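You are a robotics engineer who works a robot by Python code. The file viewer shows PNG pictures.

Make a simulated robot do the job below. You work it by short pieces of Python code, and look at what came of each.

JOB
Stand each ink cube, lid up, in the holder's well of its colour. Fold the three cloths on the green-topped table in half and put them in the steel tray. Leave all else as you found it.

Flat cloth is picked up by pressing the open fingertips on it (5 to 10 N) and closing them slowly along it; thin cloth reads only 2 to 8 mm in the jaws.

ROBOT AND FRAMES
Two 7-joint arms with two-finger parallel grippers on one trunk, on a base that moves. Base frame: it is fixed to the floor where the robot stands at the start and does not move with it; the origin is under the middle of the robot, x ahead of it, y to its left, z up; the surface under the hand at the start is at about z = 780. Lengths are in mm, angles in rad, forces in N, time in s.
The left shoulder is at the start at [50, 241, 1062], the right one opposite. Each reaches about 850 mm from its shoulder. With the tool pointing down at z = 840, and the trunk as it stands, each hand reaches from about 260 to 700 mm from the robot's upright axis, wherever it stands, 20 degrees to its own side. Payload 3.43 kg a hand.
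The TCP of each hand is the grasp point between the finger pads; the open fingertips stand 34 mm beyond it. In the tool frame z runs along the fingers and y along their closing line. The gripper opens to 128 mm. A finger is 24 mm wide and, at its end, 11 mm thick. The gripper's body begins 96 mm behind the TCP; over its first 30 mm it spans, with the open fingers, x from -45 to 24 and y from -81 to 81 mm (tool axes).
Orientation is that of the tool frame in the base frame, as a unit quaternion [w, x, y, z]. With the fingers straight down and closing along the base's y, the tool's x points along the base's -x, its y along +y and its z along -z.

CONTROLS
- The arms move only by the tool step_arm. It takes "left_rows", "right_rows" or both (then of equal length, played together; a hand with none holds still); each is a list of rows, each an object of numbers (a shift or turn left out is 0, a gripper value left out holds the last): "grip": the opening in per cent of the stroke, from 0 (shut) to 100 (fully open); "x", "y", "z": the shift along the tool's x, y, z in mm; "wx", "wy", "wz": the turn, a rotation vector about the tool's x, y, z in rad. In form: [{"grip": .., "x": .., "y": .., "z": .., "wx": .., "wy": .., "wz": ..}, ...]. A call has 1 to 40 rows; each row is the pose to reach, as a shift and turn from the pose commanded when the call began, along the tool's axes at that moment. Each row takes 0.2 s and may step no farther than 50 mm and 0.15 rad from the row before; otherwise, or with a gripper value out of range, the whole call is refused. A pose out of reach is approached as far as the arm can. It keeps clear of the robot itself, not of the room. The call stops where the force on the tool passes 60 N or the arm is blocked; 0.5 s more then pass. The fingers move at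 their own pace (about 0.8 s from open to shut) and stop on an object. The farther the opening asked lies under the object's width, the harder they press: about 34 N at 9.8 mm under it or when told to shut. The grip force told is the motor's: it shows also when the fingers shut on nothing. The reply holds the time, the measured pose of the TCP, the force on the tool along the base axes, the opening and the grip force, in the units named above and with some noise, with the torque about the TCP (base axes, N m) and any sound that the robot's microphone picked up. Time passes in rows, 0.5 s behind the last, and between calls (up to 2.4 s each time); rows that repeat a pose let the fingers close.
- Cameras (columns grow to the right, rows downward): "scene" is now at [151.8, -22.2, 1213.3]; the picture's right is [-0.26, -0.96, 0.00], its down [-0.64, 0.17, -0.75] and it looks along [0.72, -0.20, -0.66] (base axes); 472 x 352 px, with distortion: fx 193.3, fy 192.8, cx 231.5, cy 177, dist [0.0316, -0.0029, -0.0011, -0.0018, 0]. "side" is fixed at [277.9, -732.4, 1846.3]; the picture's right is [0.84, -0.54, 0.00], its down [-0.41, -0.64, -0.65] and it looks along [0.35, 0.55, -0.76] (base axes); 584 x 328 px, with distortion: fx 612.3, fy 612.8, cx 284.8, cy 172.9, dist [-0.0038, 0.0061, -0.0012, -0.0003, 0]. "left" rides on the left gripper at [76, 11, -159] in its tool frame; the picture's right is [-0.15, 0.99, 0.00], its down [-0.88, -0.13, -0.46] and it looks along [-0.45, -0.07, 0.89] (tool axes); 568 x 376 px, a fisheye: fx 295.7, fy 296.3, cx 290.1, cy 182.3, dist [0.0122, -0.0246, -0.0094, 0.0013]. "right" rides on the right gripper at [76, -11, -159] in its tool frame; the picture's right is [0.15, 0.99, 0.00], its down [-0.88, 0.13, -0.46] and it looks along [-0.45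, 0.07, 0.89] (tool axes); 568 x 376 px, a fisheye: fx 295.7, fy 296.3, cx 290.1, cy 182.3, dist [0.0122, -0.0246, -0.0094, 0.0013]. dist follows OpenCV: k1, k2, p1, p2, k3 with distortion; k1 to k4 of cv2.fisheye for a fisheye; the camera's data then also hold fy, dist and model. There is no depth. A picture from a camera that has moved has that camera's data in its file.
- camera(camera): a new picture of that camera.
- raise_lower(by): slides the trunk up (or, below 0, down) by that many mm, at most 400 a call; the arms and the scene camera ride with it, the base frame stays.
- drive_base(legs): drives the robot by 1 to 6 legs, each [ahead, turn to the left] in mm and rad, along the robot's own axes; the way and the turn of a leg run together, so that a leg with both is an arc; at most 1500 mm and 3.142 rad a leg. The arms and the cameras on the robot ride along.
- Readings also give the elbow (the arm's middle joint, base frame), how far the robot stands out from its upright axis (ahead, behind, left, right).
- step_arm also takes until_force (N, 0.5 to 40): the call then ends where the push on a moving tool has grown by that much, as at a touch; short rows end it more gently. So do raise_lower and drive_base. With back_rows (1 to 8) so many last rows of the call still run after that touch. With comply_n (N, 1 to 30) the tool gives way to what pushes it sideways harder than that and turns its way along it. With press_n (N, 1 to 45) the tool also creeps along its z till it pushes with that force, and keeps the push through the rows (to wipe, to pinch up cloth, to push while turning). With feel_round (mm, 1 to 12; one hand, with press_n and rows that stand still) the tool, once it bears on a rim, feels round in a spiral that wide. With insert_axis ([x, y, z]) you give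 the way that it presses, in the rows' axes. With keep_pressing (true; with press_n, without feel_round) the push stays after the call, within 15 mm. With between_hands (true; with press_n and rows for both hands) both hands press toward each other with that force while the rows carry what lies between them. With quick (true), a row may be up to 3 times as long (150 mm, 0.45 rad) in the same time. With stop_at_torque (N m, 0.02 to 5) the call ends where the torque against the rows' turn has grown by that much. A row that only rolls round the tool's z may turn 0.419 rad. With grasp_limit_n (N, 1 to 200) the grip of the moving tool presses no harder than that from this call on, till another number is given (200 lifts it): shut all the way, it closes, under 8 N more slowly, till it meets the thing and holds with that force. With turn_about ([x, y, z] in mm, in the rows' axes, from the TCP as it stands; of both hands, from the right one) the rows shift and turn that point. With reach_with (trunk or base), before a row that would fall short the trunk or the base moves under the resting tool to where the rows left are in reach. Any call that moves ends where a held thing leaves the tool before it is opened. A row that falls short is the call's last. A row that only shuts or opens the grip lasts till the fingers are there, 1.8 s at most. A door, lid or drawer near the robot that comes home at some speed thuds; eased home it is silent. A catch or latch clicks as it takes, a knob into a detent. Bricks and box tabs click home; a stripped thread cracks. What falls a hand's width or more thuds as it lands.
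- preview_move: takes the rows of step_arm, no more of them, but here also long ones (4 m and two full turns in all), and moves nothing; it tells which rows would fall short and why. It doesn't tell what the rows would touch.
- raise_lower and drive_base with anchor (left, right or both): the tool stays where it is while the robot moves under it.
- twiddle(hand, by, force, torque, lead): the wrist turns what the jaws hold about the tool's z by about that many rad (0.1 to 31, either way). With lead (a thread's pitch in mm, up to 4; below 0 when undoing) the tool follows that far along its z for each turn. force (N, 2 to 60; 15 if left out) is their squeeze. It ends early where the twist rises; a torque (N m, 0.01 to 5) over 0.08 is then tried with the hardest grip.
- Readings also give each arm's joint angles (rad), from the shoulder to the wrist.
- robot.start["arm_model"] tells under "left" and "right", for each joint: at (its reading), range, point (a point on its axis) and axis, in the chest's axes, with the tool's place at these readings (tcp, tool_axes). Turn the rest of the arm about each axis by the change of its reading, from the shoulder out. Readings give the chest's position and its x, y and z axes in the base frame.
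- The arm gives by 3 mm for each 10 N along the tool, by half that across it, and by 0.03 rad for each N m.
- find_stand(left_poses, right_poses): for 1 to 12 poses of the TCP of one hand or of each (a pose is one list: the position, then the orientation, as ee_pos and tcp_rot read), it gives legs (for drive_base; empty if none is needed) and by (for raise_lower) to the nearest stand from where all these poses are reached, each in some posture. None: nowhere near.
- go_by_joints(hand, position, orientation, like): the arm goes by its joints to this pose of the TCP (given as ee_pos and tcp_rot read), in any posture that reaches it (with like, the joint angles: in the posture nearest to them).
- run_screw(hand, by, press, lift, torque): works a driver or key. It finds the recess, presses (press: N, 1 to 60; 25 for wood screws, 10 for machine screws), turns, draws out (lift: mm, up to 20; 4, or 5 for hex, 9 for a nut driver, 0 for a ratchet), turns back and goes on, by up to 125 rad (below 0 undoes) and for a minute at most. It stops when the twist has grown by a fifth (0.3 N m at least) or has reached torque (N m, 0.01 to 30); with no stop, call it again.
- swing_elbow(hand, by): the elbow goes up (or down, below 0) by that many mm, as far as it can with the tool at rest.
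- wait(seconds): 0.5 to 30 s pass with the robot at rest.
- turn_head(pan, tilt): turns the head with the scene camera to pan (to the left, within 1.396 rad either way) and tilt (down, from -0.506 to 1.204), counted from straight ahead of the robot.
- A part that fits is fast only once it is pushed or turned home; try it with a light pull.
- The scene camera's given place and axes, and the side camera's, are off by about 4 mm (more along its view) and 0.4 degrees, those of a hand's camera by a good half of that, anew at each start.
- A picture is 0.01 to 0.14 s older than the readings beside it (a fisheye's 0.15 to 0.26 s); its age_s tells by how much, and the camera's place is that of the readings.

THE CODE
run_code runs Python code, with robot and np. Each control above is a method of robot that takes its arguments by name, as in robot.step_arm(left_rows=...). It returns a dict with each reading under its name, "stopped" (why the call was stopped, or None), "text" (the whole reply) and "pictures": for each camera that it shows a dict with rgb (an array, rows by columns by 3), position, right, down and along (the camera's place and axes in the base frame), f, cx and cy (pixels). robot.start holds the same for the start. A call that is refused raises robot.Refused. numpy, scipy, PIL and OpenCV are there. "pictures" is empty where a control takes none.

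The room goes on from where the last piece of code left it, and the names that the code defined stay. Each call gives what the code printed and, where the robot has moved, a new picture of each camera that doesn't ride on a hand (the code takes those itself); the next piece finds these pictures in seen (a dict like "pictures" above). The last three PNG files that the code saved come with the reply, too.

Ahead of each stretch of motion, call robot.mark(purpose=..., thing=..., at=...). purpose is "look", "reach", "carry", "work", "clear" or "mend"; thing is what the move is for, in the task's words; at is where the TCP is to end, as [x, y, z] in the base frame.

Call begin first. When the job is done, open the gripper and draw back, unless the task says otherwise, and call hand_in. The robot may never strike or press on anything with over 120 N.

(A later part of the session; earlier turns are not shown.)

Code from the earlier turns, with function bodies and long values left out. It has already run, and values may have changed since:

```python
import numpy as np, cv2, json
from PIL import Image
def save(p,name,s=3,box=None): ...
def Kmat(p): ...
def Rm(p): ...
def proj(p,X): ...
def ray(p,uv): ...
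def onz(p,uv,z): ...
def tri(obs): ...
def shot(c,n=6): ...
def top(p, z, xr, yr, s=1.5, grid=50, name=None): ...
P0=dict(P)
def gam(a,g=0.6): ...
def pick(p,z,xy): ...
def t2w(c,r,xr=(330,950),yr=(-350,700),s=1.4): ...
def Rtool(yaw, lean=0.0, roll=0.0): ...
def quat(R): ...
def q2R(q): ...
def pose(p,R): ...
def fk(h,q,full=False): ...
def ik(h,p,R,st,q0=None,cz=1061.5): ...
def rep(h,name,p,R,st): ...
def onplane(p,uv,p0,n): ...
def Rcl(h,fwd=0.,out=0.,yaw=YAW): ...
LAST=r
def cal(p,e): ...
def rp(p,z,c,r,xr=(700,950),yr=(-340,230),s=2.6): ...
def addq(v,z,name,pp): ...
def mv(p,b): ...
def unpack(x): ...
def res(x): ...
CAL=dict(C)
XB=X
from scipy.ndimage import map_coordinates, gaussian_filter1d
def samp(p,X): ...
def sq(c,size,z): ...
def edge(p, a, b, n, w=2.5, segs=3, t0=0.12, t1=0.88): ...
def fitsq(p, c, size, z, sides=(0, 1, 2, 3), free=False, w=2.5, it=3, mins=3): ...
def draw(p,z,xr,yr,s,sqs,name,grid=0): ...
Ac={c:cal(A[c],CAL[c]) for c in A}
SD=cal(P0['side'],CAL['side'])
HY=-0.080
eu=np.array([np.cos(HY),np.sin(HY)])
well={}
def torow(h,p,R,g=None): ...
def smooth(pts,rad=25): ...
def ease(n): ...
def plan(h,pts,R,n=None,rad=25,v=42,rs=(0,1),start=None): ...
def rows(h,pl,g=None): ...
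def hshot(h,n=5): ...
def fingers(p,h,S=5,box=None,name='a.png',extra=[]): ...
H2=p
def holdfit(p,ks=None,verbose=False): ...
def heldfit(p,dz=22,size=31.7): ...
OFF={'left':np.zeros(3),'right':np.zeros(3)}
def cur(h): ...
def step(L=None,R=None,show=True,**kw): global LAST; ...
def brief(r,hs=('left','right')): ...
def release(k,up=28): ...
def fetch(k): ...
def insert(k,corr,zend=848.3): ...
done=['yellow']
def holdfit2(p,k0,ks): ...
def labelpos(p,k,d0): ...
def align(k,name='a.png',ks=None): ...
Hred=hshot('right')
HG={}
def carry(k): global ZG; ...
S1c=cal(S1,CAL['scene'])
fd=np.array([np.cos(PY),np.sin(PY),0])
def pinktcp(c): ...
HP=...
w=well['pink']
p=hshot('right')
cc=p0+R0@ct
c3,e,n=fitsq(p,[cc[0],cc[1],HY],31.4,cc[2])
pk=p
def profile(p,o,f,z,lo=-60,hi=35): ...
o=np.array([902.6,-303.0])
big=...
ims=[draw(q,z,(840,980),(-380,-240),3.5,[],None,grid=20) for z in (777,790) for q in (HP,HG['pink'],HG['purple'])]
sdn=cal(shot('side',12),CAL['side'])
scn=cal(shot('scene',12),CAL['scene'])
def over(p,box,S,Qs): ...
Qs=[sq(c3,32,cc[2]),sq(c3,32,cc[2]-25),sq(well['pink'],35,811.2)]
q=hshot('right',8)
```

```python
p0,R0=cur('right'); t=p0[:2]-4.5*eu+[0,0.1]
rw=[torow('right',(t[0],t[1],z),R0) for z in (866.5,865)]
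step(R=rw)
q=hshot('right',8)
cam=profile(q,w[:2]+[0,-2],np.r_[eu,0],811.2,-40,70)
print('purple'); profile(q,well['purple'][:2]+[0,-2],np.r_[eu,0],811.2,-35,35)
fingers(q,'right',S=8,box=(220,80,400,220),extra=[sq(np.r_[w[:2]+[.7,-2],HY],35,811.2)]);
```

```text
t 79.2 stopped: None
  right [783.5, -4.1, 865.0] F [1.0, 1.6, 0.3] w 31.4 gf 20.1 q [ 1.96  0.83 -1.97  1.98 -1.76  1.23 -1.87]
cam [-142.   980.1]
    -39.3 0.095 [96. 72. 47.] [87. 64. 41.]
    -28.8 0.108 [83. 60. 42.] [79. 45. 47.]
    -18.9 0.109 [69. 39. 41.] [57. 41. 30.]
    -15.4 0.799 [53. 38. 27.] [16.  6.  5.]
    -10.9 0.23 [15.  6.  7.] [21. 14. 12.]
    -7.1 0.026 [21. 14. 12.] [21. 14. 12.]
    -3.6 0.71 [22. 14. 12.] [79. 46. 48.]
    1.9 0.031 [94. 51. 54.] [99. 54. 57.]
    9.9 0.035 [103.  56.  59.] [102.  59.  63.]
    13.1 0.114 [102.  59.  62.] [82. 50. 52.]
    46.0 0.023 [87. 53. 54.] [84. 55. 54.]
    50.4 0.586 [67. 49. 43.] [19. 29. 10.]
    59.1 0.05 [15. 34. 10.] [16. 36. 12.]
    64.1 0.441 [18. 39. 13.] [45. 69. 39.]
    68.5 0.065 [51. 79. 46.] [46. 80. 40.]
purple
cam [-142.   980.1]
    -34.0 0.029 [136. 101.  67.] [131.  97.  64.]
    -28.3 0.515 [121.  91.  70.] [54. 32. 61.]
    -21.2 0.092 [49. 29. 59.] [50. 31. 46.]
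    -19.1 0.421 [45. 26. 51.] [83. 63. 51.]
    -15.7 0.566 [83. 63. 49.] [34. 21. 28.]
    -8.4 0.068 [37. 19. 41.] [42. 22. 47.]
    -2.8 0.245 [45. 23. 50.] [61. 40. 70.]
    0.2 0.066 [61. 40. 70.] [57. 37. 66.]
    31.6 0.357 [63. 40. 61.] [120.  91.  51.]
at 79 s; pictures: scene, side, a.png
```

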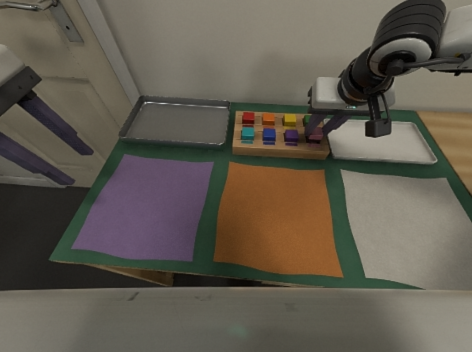

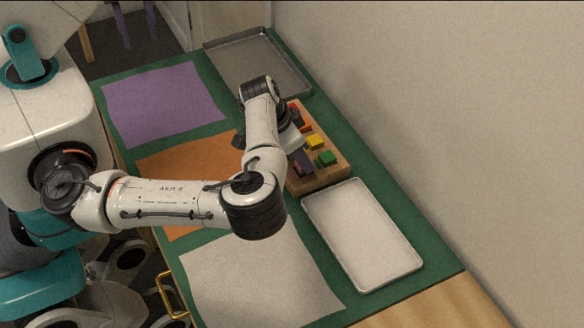

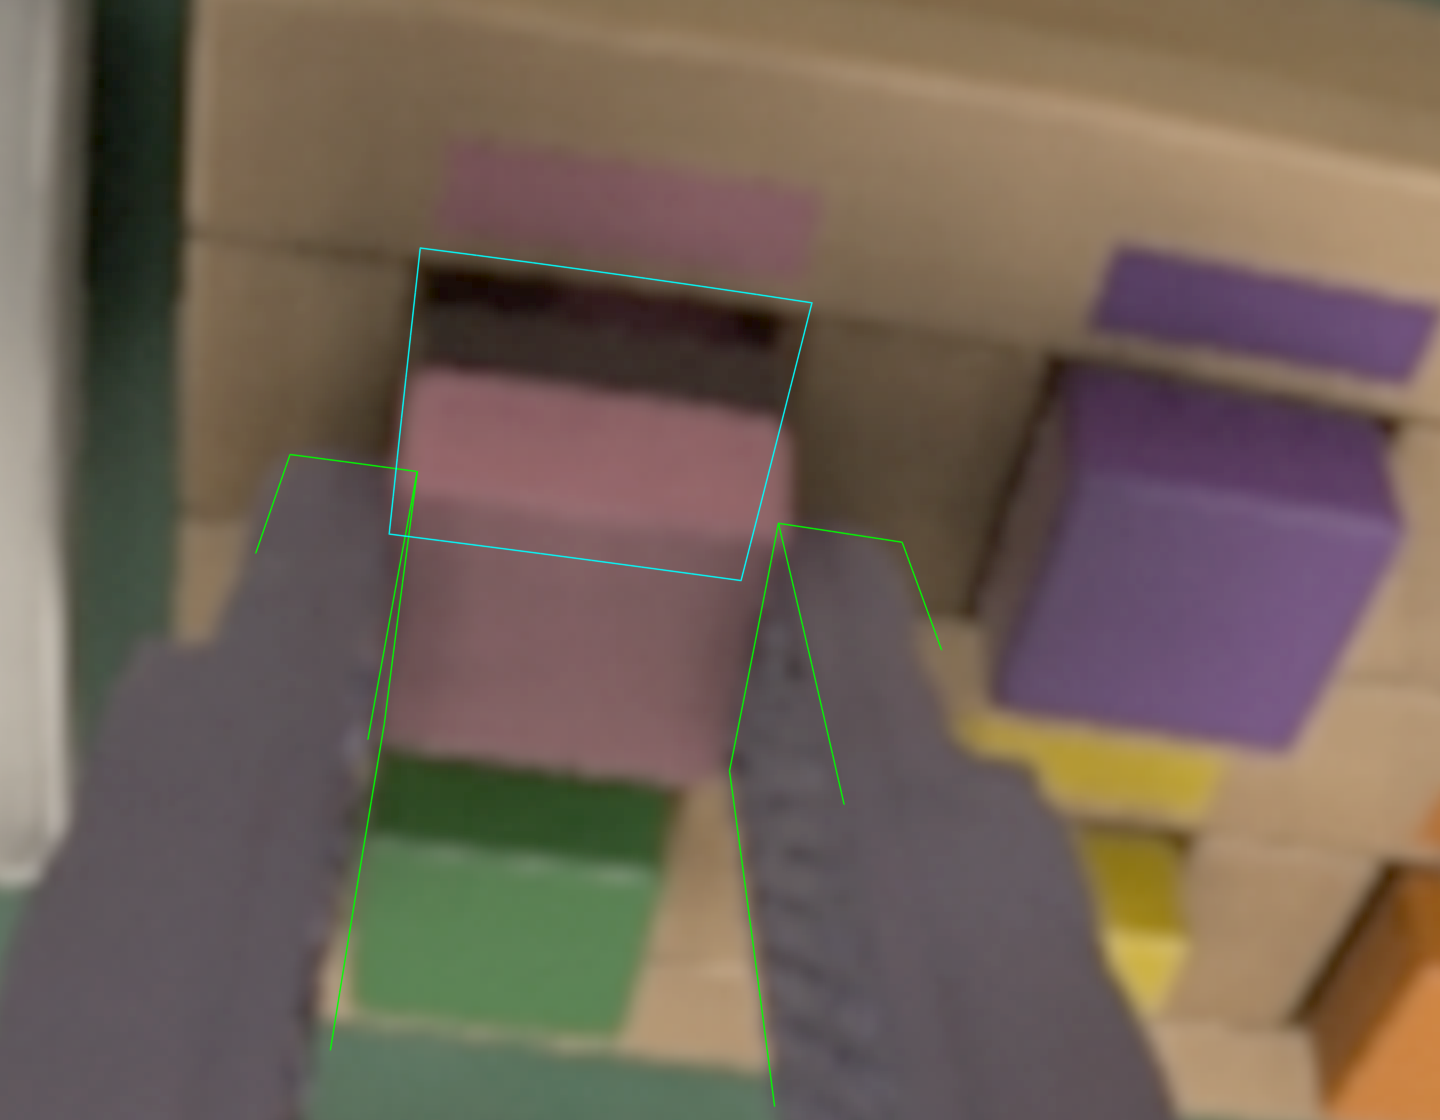

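```python
p0,R0=cur('right'); t=p0[:2]-1.0*eu+[0,0.2]
zend=850.8
rw=[torow('right',(t[0],t[1],z),R0) for z in (863.5,859,855,zend)]
r=step(R=rw,until_force=6)
q=hshot('right',6); fingers(q,'right',S=8,box=(220,80,400,220));
```

```text
t 80.4 stopped: None
  right [782.3, -3.7, 853.7] F [-0.8, 0.4, 5.5] w 31.4 gf 19.9 q [ 1.93  0.83 -1.98  1.99 -1.8   1.22 -1.85]
at 80 s; pictures: scene, side, a.png
```

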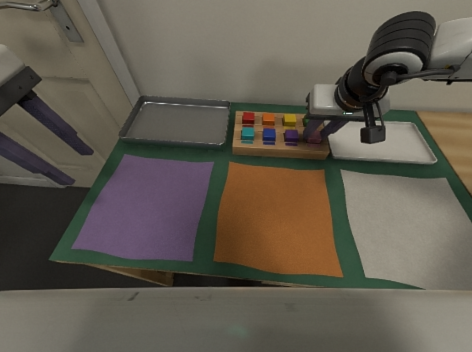

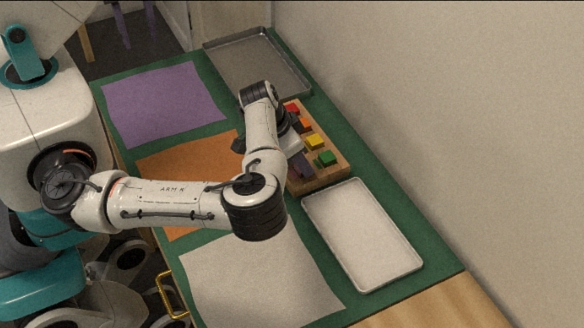

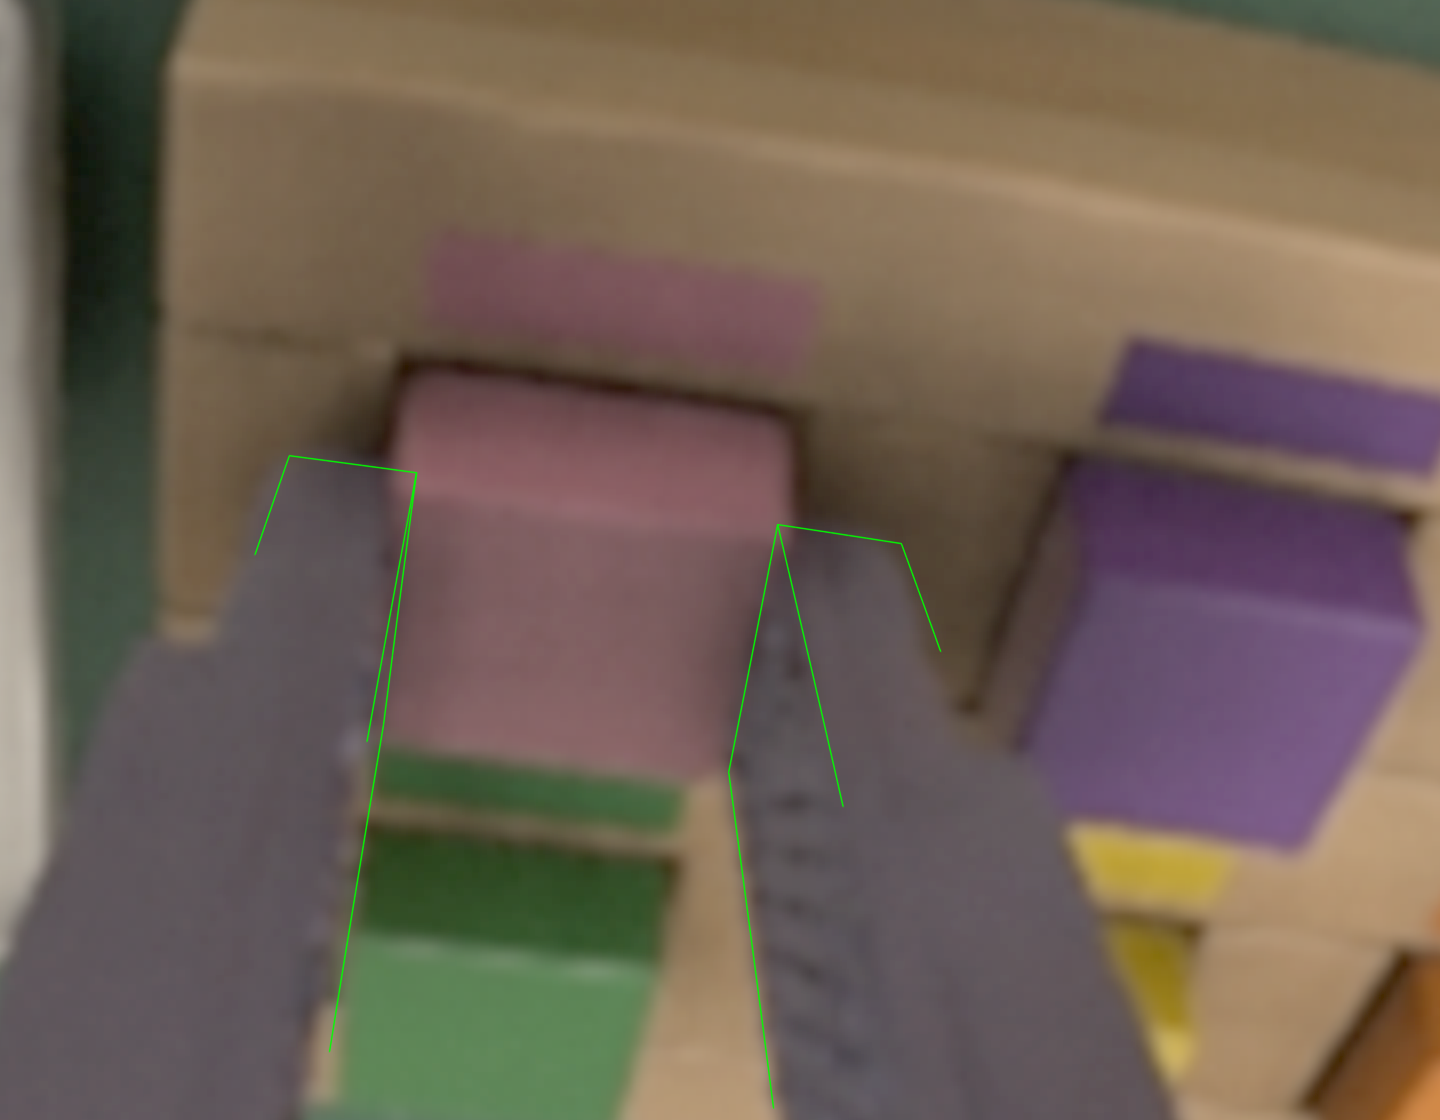

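```python
OFF['right']=np.array([0,0,-2.7]); done.append('pink')
p0,R0=cur('right'); pm=np.array(LAST['right_ee_pos'])
e=pm+[-14,1,40]
robot.mark(purpose='clear',thing='pink ink cube',at=list(e))
step(R=[torow('right',p0,R0,38)]+[torow('right',pm+d,R0,38) for d in ([0,0,10],[-5,0,28],[-14,1,40])])
scn=cal(shot('scene',10),CAL['scene']); lw=hshot('left',8)
ims=[draw(q,805,(760,1020),(200,560),2,[],None,grid=20) for q in (Ac['left'],Ac['scene'],SD,scn)]
Image.fromarray(np.vstack([np.hstack(ims[:2]),np.hstack(ims[2:])])).save('a.png')
ims=[draw(q,778,(470,790),(250,570),2.3,[],None,grid=20) for q in (lw,scn)]
Image.fromarray(np.hstack(ims)).save('b.png')
save(scn,'c.png',9,(225,100,345,170))
```

```text
t 82.5 stopped: None
  right [768.0, -2.6, 894.1] F [0.7, 0.6, -0.3] w 48.5 gf 0.1 q [ 2.01  0.85 -1.92  2.04 -1.71  1.3  -1.87]
at 82 s; pictures: scene, side, a.png, b.png, c.png
```

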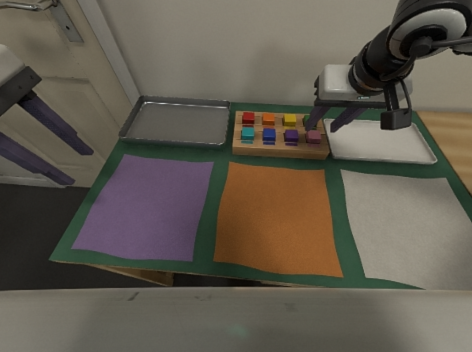

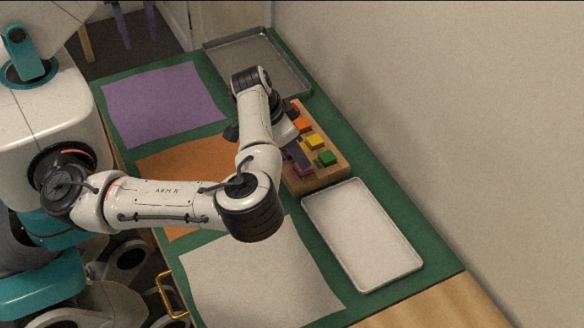

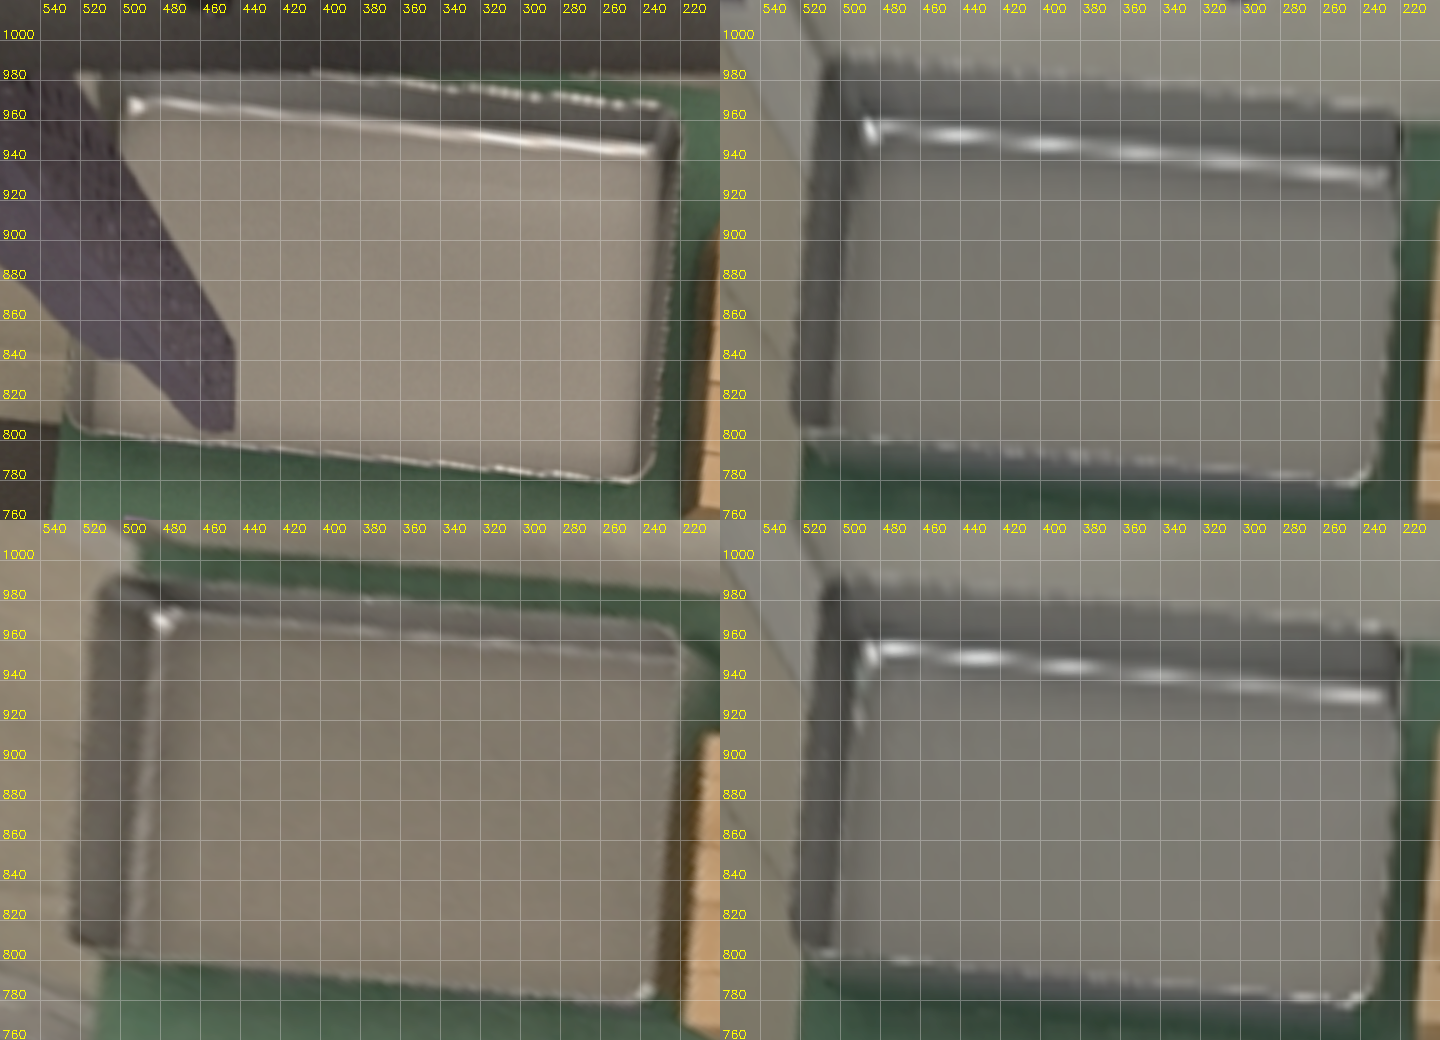

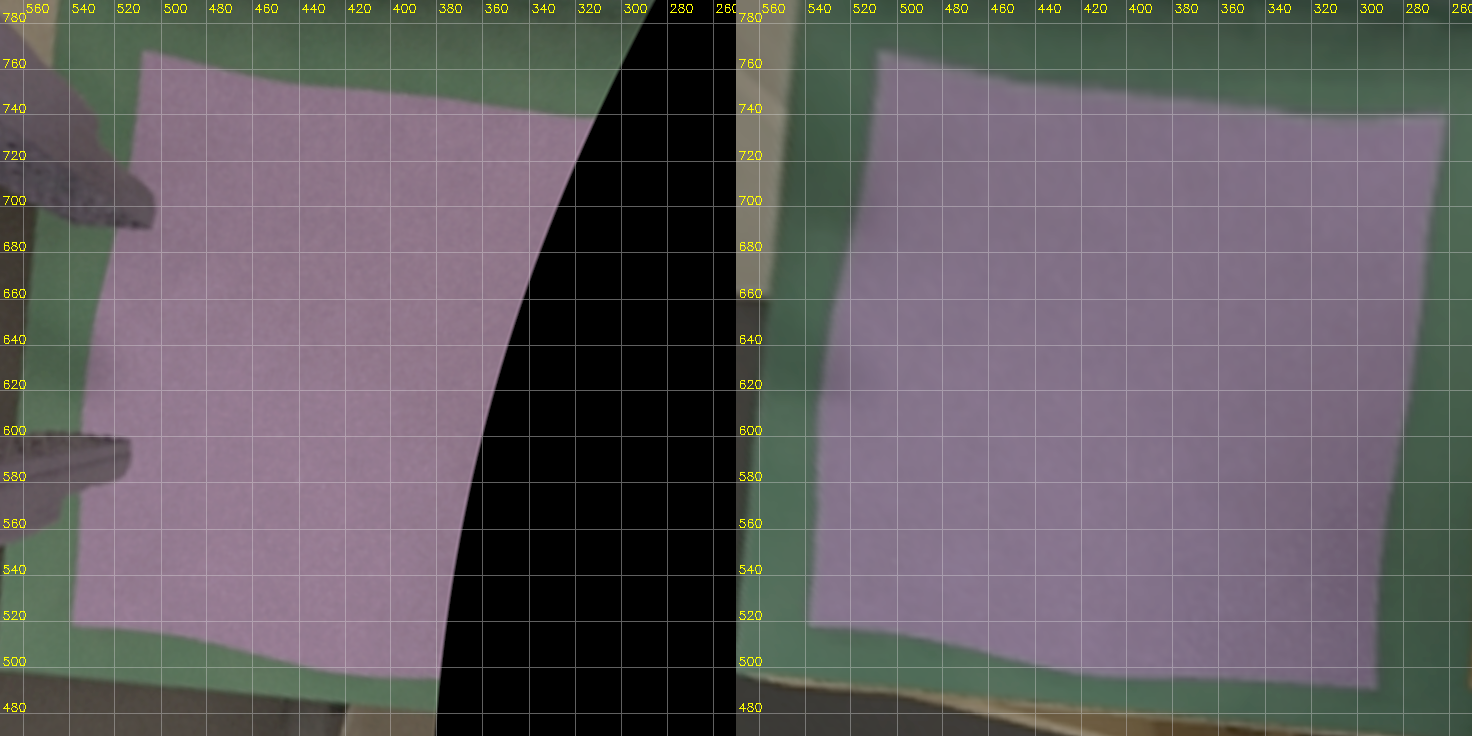

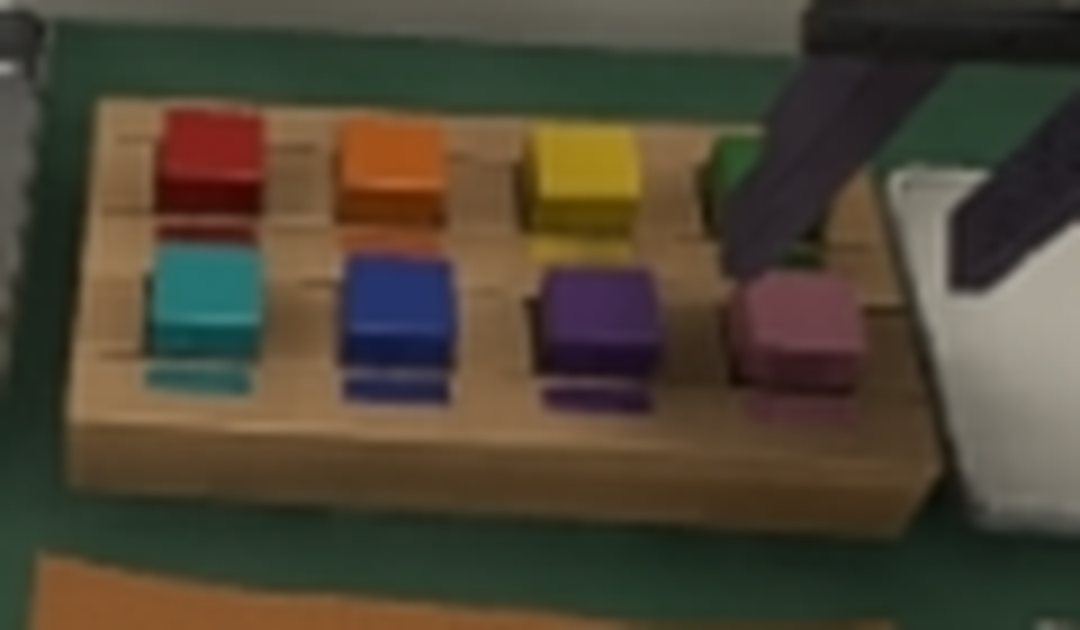

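```python
def outline(p,corn,z=778):
    # corn: fl, fr, nr, nl ; returns edge points along each side
    C_=np.mean(corn,0); E={}
    for nm,a,b in (('far',0,1),('right',1,2),('near',3,2),('left',0,3)):
        a=np.r_[corn[a],z]; b=np.r_[corn[b],z]; d=(b-a)/np.linalg.norm(b-a); n=np.array([-d[1],d[0],0])
        if n[:2]@(a[:2]-C_)<0: n=-n
        E[nm]=np.array([e[0][:2] for e in edge(p,a,b,n,10,segs=9,t0=.05,t1=.95)])
    return E
def pinches(p,k):
    corn=[XB[k+'_'+s][:2] for s in('fl','fr','nr','nl')]; E=outline(p,corn)
    v=(corn[0]+corn[3]-corn[1]-corn[2]); v/=np.linalg.norm(v); u=np.array([v[1],-v[0]])
    out=[]
    for i,side,sg in((0,'left',-1),(8,'right',1)):
        m=(E['far'][i]+E['near'][i])/2; e=E[side][4]
        out.append(u*(m@u)+v*(e@v+sg*25))
    mid=((E['far']+E['near'])/2)@u
    print(k,'pinch',np.round(out,1),'midline dev',(mid-mid[[0,8]].mean()).round(1),'len',((E['far']-E['near'])@u).round(0))
    return out[0],out[1]
PIN={}
PIN['p']=pinches(scn,'p'); PIN['o']=pinches(scn,'o'); pinches(cal(P0['left'],CAL['left']),'o'); pinches(SD,'p'); pinches(SD,'o'); PIN['w']=pinches(S1c,'w'); pinches(scn,'w')
OUT=0.09
def tcp(tip,R): return np.array(tip,float)-34*R[:,2]
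def both(pts,Rs,rad=25,v=42,rs=(0,1),starts=None):
    st=starts or {'left':None,'right':None}
    n=max(len(plan(h,pts[h],Rs[h],rad=rad,v=v,rs=rs,start=st[h])) for h in pts)
    return {h:plan(h,pts[h],Rs[h],n=n,rad=rad,rs=rs,start=st[h]) for h in pts}
def clothpose(k):
    a,b=PIN[k]; yaw=-np.arctan2(a[0]-b[0],a[1]-b[1])
    Rs={h:Rcl(h,0,OUT,yaw) for h in('left','right')}
    return yaw,Rs,{'left':tcp(np.r_[a,787],Rs['left']),'right':tcp(np.r_[b,787],Rs['right'])}
yaw,Rs,Tp=clothpose('p'); print(yaw,Tp)
pl=both({'left':[Tp['left']+[0,0,50],Tp['left']],'right':[Tp['right']+[0,0,60],Tp['right']]},Rs,rad=45,rs=(0,.85))
print(len(pl['left']))
pv=robot.preview_move(left_rows=rows('left',pl['left'],38),right_rows=rows('right',pl['right'],38)); print(pv['text'])
```

```text
p pinch [[639.9 504.7]
 [616.1 302.9]] midline dev [ 0.4 -1.2 -3.1 -4.7 -5.4 -4.8 -3.6 -2.8 -0.4] len [248. 246. 247. 251. 253. 252. 248. 247. 249.]
o pinch [[612.1 216.7]
 [588.4  14.5]] midline dev [ 0.6 -1.  -2.8 -4.2 -5.  -4.7 -3.9 -2.2 -0.6] len [249. 247. 248. 252. 253. 252. 248. 247. 249.]
o pinch [[609.1 217.2]
 [588.5  14.7]] midline dev [-0.9 -0.4 -1.  -1.6 -3.1 -2.9 -2.1 -0.7  0.9] len [241. 243. 248. 254. 254. 251. 248. 246. 248.]
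p pinch [[644.8 504.3]
 [615.9 303.8]] midline dev [ 3.1  0.6 -0.1 -0.8 -1.4 -7.1 -6.4 -5.  -3.1] len [239. 237. 237. 240. 242. 253. 249. 247. 249.]
o pinch [[612.3 217. ]
 [588.6  15.3]] midline dev [ 0.6 -1.1 -3.  -4.1 -4.9 -4.7 -3.9 -2.4 -0.6] len [249. 247. 248. 252. 254. 253. 248. 247. 249.]
w pinch [[ 583.4  -71.1]
 [ 559.5 -272.7]] midline dev [ 0.7 -1.2 -2.8 -4.4 -4.4 -4.8 -3.8 -2.3 -0.7] len [249. 246. 248. 252. 254. 251. 248. 245. 248.]
w pinch [[ 584.8  -71.8]
 [ 565.3 -274.9]] midline dev [-1.5 -3.5 -9.  -8.  -5.6 -4.8 -4.1 -2.1  1.5] len [249. 246. 254. 253. 250. 247. 242. 240. 241.]
-0.1171920854722939 {'left': array([640.24719974, 507.72291817, 820.86239292]), 'right': array([615.77964957, 299.89800358, 820.86239292])}
17
every row is in reach
at 82 s; pictures: scene, side
```

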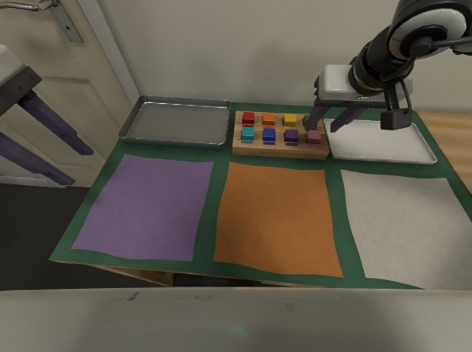

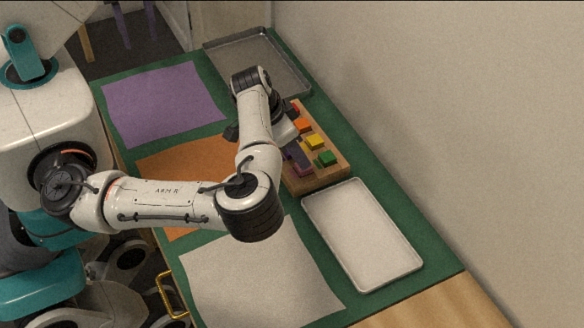

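```python
TY=-0.092; TC=np.array([885.5,372.]); ut=np.array([np.cos(TY),np.sin(TY)]); vt=np.array([-np.sin(TY),np.cos(TY)])
def pair(c,z,yaw,fwd,half):
    v=np.array([-np.sin(yaw),np.cos(yaw)]); o={}
    for h,s in(('left',1),('right',-1)):
        R=Rcl(h,fwd,OUT,yaw); o[h]=(tcp(np.r_[np.array(c)+s*half*v,z],R),R)
    return o
for k in PIN: PIN[k]=tuple(np.array(a)-1.0*ut for a in PIN[k])
yaw,Rs,Tp=clothpose('p')
pl=both({'left':[Tp['left']+[0,0,50],Tp['left']],'right':[Tp['right']+[0,0,60],Tp['right']]},Rs,rad=45,rs=(0,.85))
cp=(PIN['p'][0]+PIN['p'][1])/2
seq=[pair(cp,780,yaw,0,101.6),pair(cp,925,yaw,0.1,101.6),pair(TC-60*ut,925,TY,.35,101.6),pair(TC+70*ut,920,TY,.5,101.6),pair(TC+70*ut,890,TY,.5,101.6),pair(TC+10*ut,850,TY,.6,101.6),pair(TC-40*ut,790,TY,.65,101.6)]
pv=robot.preview_move(left_rows=rows('left',pl['left']+[s['left'] for s in seq],38),right_rows=rows('right',pl['right']+[s['right'] for s in seq],38)); print(pv['text'])
if 'every row is in reach' in pv['text']:
    robot.mark(purpose='reach',thing='purple cloth',at=list(Tp['right']))
    step(L=rows('left',pl['left'],38),R=rows('right',pl['right'],38))
    a=hshot('left'); b=hshot('right')
    Image.fromarray(np.hstack([fingers(a,'left',S=2,box=(100,0,470,300),name=None),fingers(b,'right',S=2,box=(100,0,470,300),name=None)])).save('a.png')
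```

```text
every row is in reach
t 86.1 stopped: None
  left [639.6, 508.2, 821.0] F [-0.2, 0.2, 1.1] w 48.0 gf 0.0 q [ 2.06  1.26 -2.14  2.16 -1.44  1.34 -0.84]
  right [615.8, 300.2, 820.1] F [0.8, 1.0, 0.2] w 48.5 gf 0.2 q [ 1.85 -0.02 -1.84  1.74 -1.35  1.18  0.23]
at 86 s; pictures: scene, side, a.png
```

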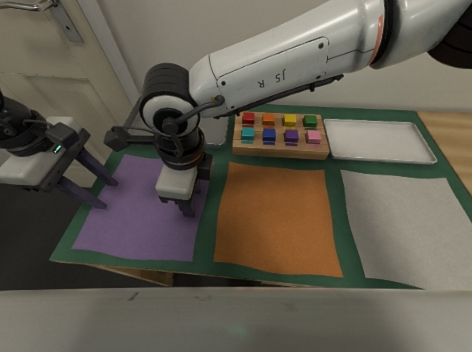

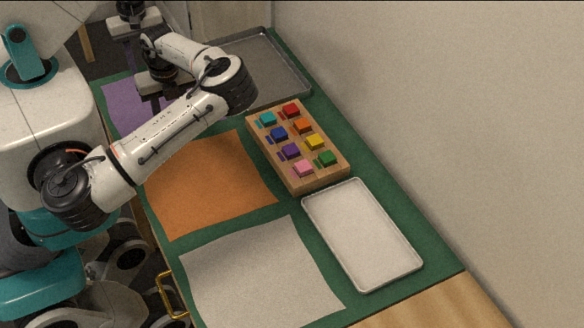

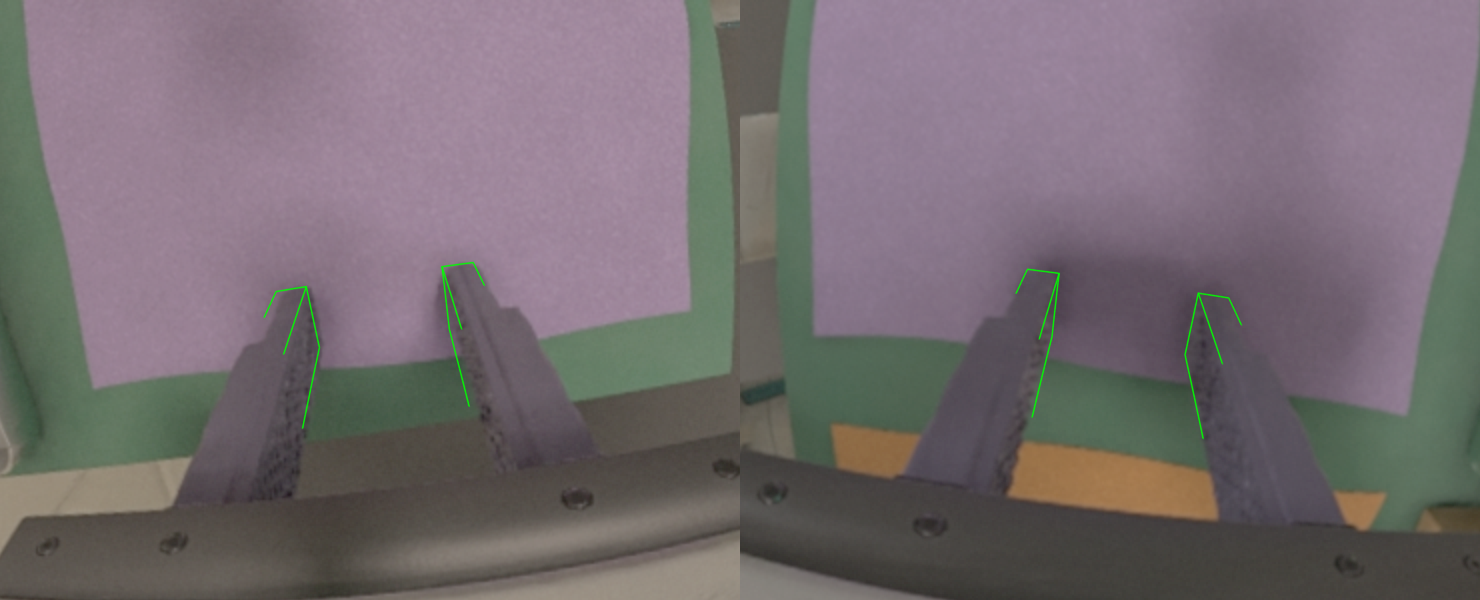

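```python
def centring(h,p,yaw):
    p0,R0=cur(h); tip=p0+34*R0[:,2]; u=np.array([np.cos(yaw),np.sin(yaw),0]); v=np.array([-u[1],u[0],0]); o=np.r_[tip[:2],779]; d=[]
    for s in(1,-1):
        e=edge(p,o+s*124*u-15*v,o+s*124*u+15*v,s*u,9,segs=1)[0]; d.append((e[0]-o)@u)
    print(h,'far/near',np.round(d,1),'mid',round(sum(d)/2,1)); return sum(d)/2
ml=centring('left',a,yaw); mr=centring('right',b,yaw)
assert abs(ml)<4 and abs(mr)<4
def pinch(name):
    robot.mark(purpose='work',thing=name,at=list(cur('right')[0]-[0,0,6]))
    rw=[dict(grip=38.)]*5+[dict(grip=float(g)) for g in (33,27,21,15,9,0)]+[dict(grip=0.)]
    return step(L=rw,R=rw,press_n=7)
r=pinch('purple cloth')
a=hshot('left'); b=hshot('right')
Image.fromarray(np.hstack([fingers(a,'left',S=2,box=(100,0,470,300),name=None),fingers(b,'right',S=2,box=(100,0,470,300),name=None)])).save('a.png')
save(shot('scene',5),'b.png',6,(40,110,250,280))
```

```text
left far/near [ 124.4 -122.7] mid 0.8
right far/near [ 120.8 -121.3] mid -0.2
t 94.7 stopped: None
  left [638.4, 506.5, 816.9] F [-3.5, -1.7, 8.5] w 3.4 gf 3.4 q [ 2.04  1.26 -2.13  2.16 -1.45  1.34 -0.84]
  right [616.4, 301.7, 816.4] F [0.3, 1.8, 5.0] w 2.4 gf 8.4 q [ 1.84 -0.02 -1.85  1.74 -1.35  1.17  0.24]
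at 95 s; pictures: scene, side, a.png, b.png
```

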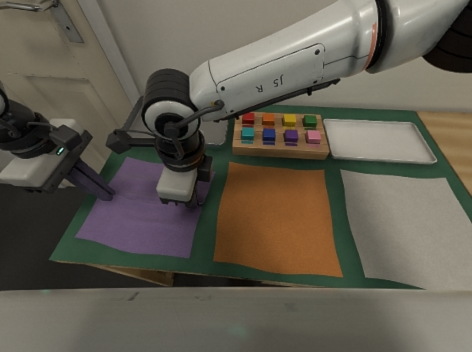

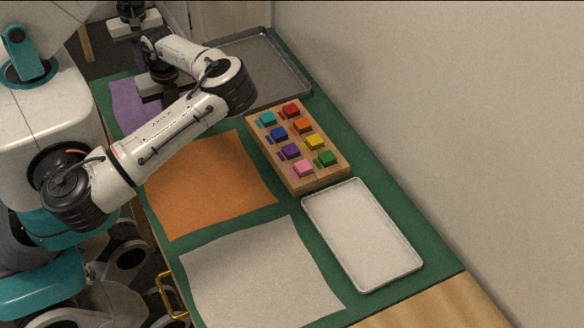

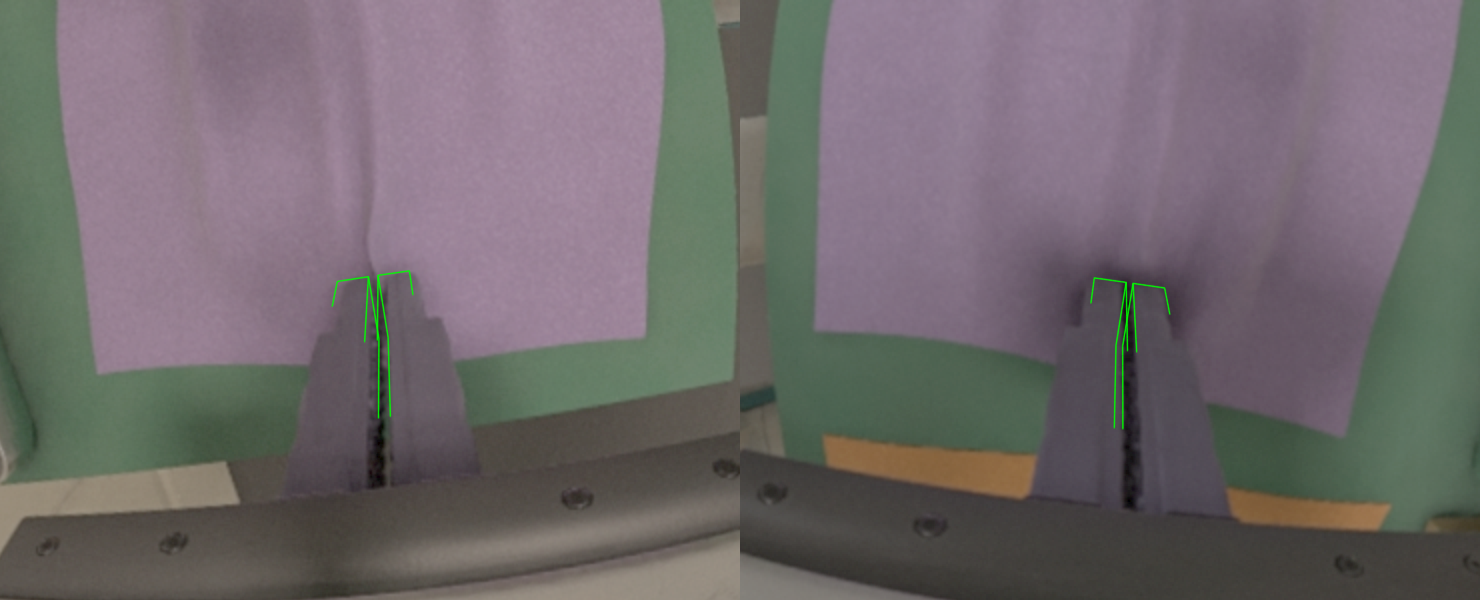

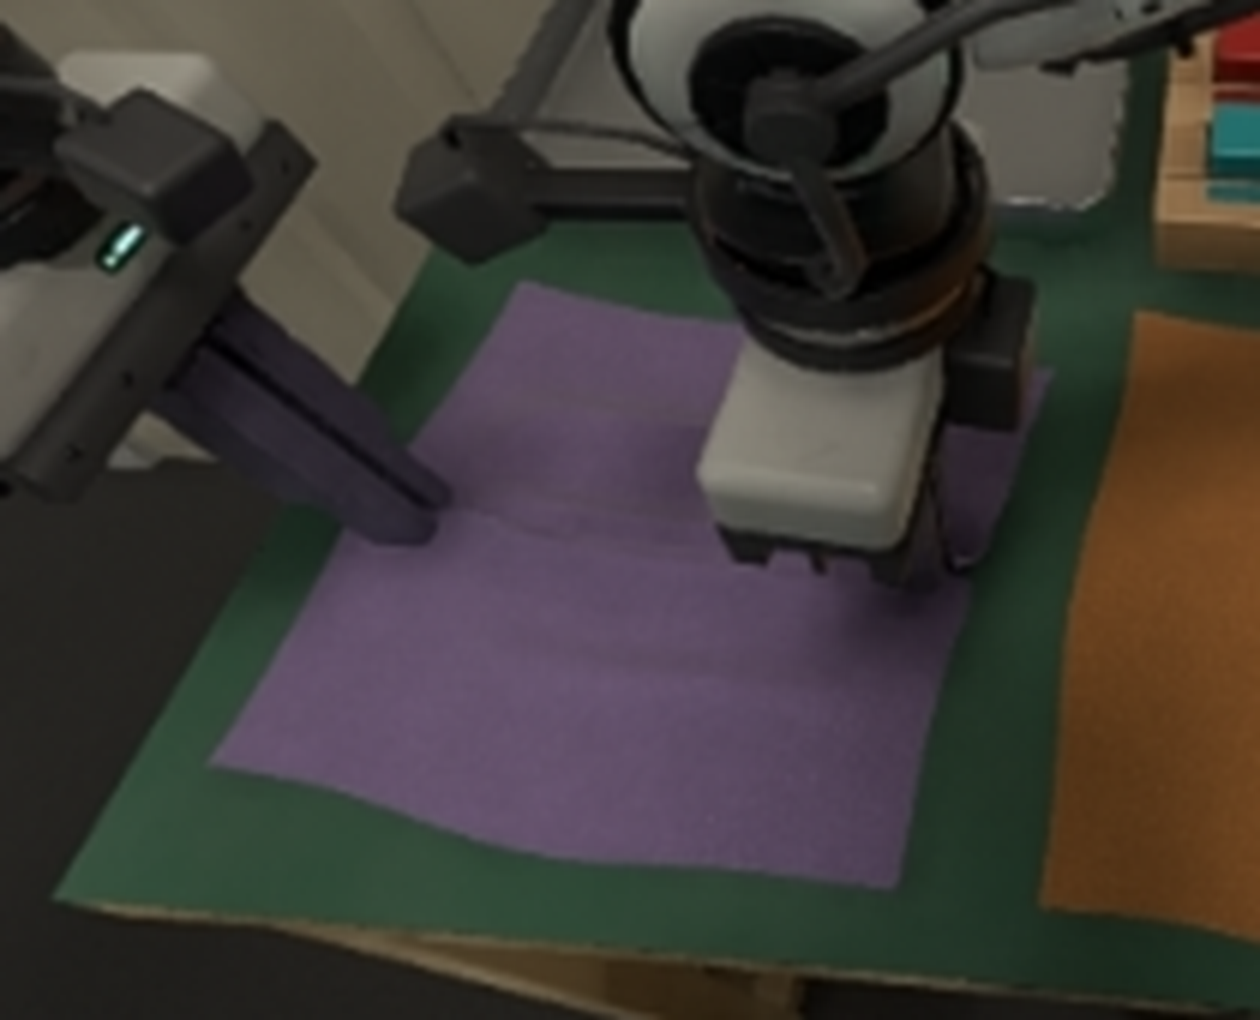

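```python
print(r['text'])
a=hshot('left'); b=hshot('right'); sc=cal(shot('scene',6),CAL['scene'])
def halves(h,p,yaw,z=780):
    p0,R0=cur(h); tip=p0+34*R0[:,2]; u=np.array([np.cos(yaw),np.sin(yaw),0]); v=np.array([-u[1],u[0],0]); o=np.r_[tip[:2],z]; d=[]
    for s in(1,-1):
        e=edge(p,o+s*110*u-15*v,o+s*110*u+15*v,s*u,20,segs=1)[0]; d.append((e[0]-o)@u)
    print(h,'far/near',np.round(d,1)); return d
halves('left',a,yaw); halves('right',b,yaw)
ims=[draw(q,780,(470,790),(250,570),1.55,[],None,grid=20) for q in (a,sc,b)]
Image.fromarray(np.hstack(ims)).save('b.png')
Image.fromarray(np.hstack([over(q,(250,100,330,190),9,[]) for q in (a,b)])).save('a.png')
```

```text
time: 94.7
left_ee_pos: [638.4, 506.5, 816.9]
left_tcp_rot: [-0.034, -0.663, 0.747, -0.031]
left_ft_force: [-3.5, -1.7, 8.5]
left_mean force: [-2.46, -1.07, 6.53]
left_torque: [0.0, 0.02, -0.03]
left_gripper_width: 3.4
left_gripper_force: 3.4
left_joint angles: [2.039, 1.26, -2.133, 2.164, -1.449, 1.337, -0.84]
left_elbow: [434.0, 740.0, 1102.0]
right_ee_pos: [616.4, 301.7, 816.4]
right_tcp_rot: [-0.03, 0.748, 0.662, 0.033]
right_ft_force: [0.3, 1.8, 5.0]
right_mean force: [0.66, 0.88, 6.73]
right_torque: [-0.05, -0.05, -0.01]
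right_gripper_width: 2.4
right_gripper_force: 8.4
right_joint angles: [1.843, -0.023, -1.847, 1.735, -1.354, 1.171, 0.236]
right_elbow: [626.0, -6.0, 1139.0]
left joints allow a turn about the tool's z of: [2.094, -3.84]
right joints allow a turn about the tool's z of: [2.967, -3.142]
trunk travel left (down, up): [-232.0, 169.0]
robot x, y, heading: [277.8, 210.1, -0.008]
stands out: [430.0, 280.0, 600.0, 300.0]
chest position: [277.3, 209.8, 1061.0]
chest axes: [[1.0, -0.0048, 0.0009], [0.0048, 1.0, 0.0004], [-0.0009, -0.0004, 1.0]]
head pan, tilt: [0.0, 1.0]
left far/near [ 116.7 -102.1]
right far/near [  94.5 -117.5]
at 95 s; pictures: b.png, a.png
```

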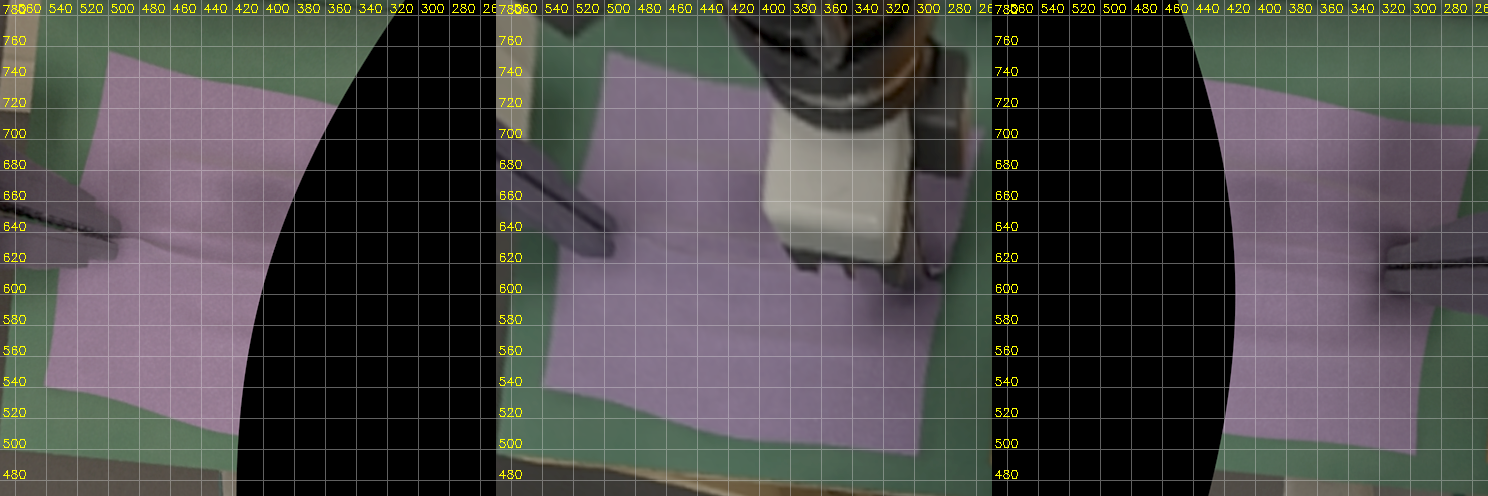

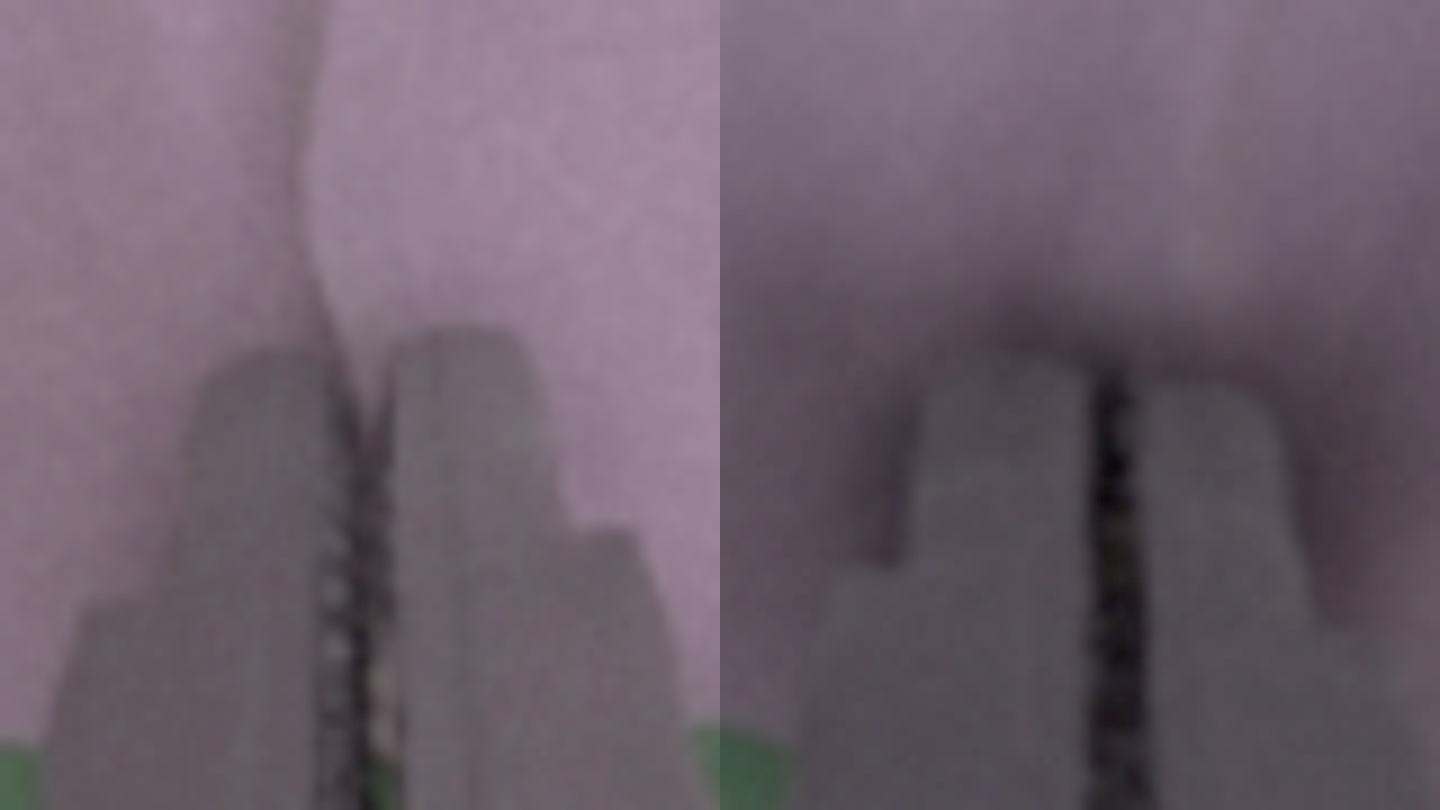

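```python
u3=np.array([np.cos(yaw),np.sin(yaw),0])
robot.mark(purpose='mend',thing='purple cloth',at=list(cur('right')[0]-11*u3))
rw={}
for h,d in(('left',7.3),('right',-11.0)):
    p0,R0=cur(h); rw[h]=[torow(h,p0+[0,0,3],R0,22),torow(h,p0+[0,0,7],R0,22),torow(h,p0+[0,0,7]+d*.6*u3,R0,22),torow(h,p0+[0,0,6]+d*u3,R0,22)]
step(L=rw['left'],R=rw['right'])
a=hshot('left'); b=hshot('right'); sc=cal(shot('scene',6),CAL['scene'])
halves('left',a,yaw); halves('right',b,yaw)
ims=[draw(q,780,(470,790),(250,570),1.55,[],None,grid=20) for q in (a,sc,b)]
Image.fromarray(np.hstack(ims)).save('b.png')
Image.fromarray(np.hstack([over(q,(230,80,350,200),6,[]) for q in (a,b)])).save('a.png')
```

```text
t 96.0 stopped: None
  left [646.9, 506.5, 820.8] F [-0.8, -1.0, 1.3] w 28.3 gf 0.1 q [ 2.04  1.24 -2.12  2.13 -1.43  1.34 -0.85]
  right [605.2, 302.0, 819.2] F [0.5, 1.4, -0.5] w 28.6 gf 0.0 q [ 1.86 -0.03 -1.84  1.77 -1.36  1.17  0.28]
left far/near [ 109.4 -107.5]
right far/near [ 105.7 -107.4]
at 96 s; pictures: scene, side, b.png, a.png
```

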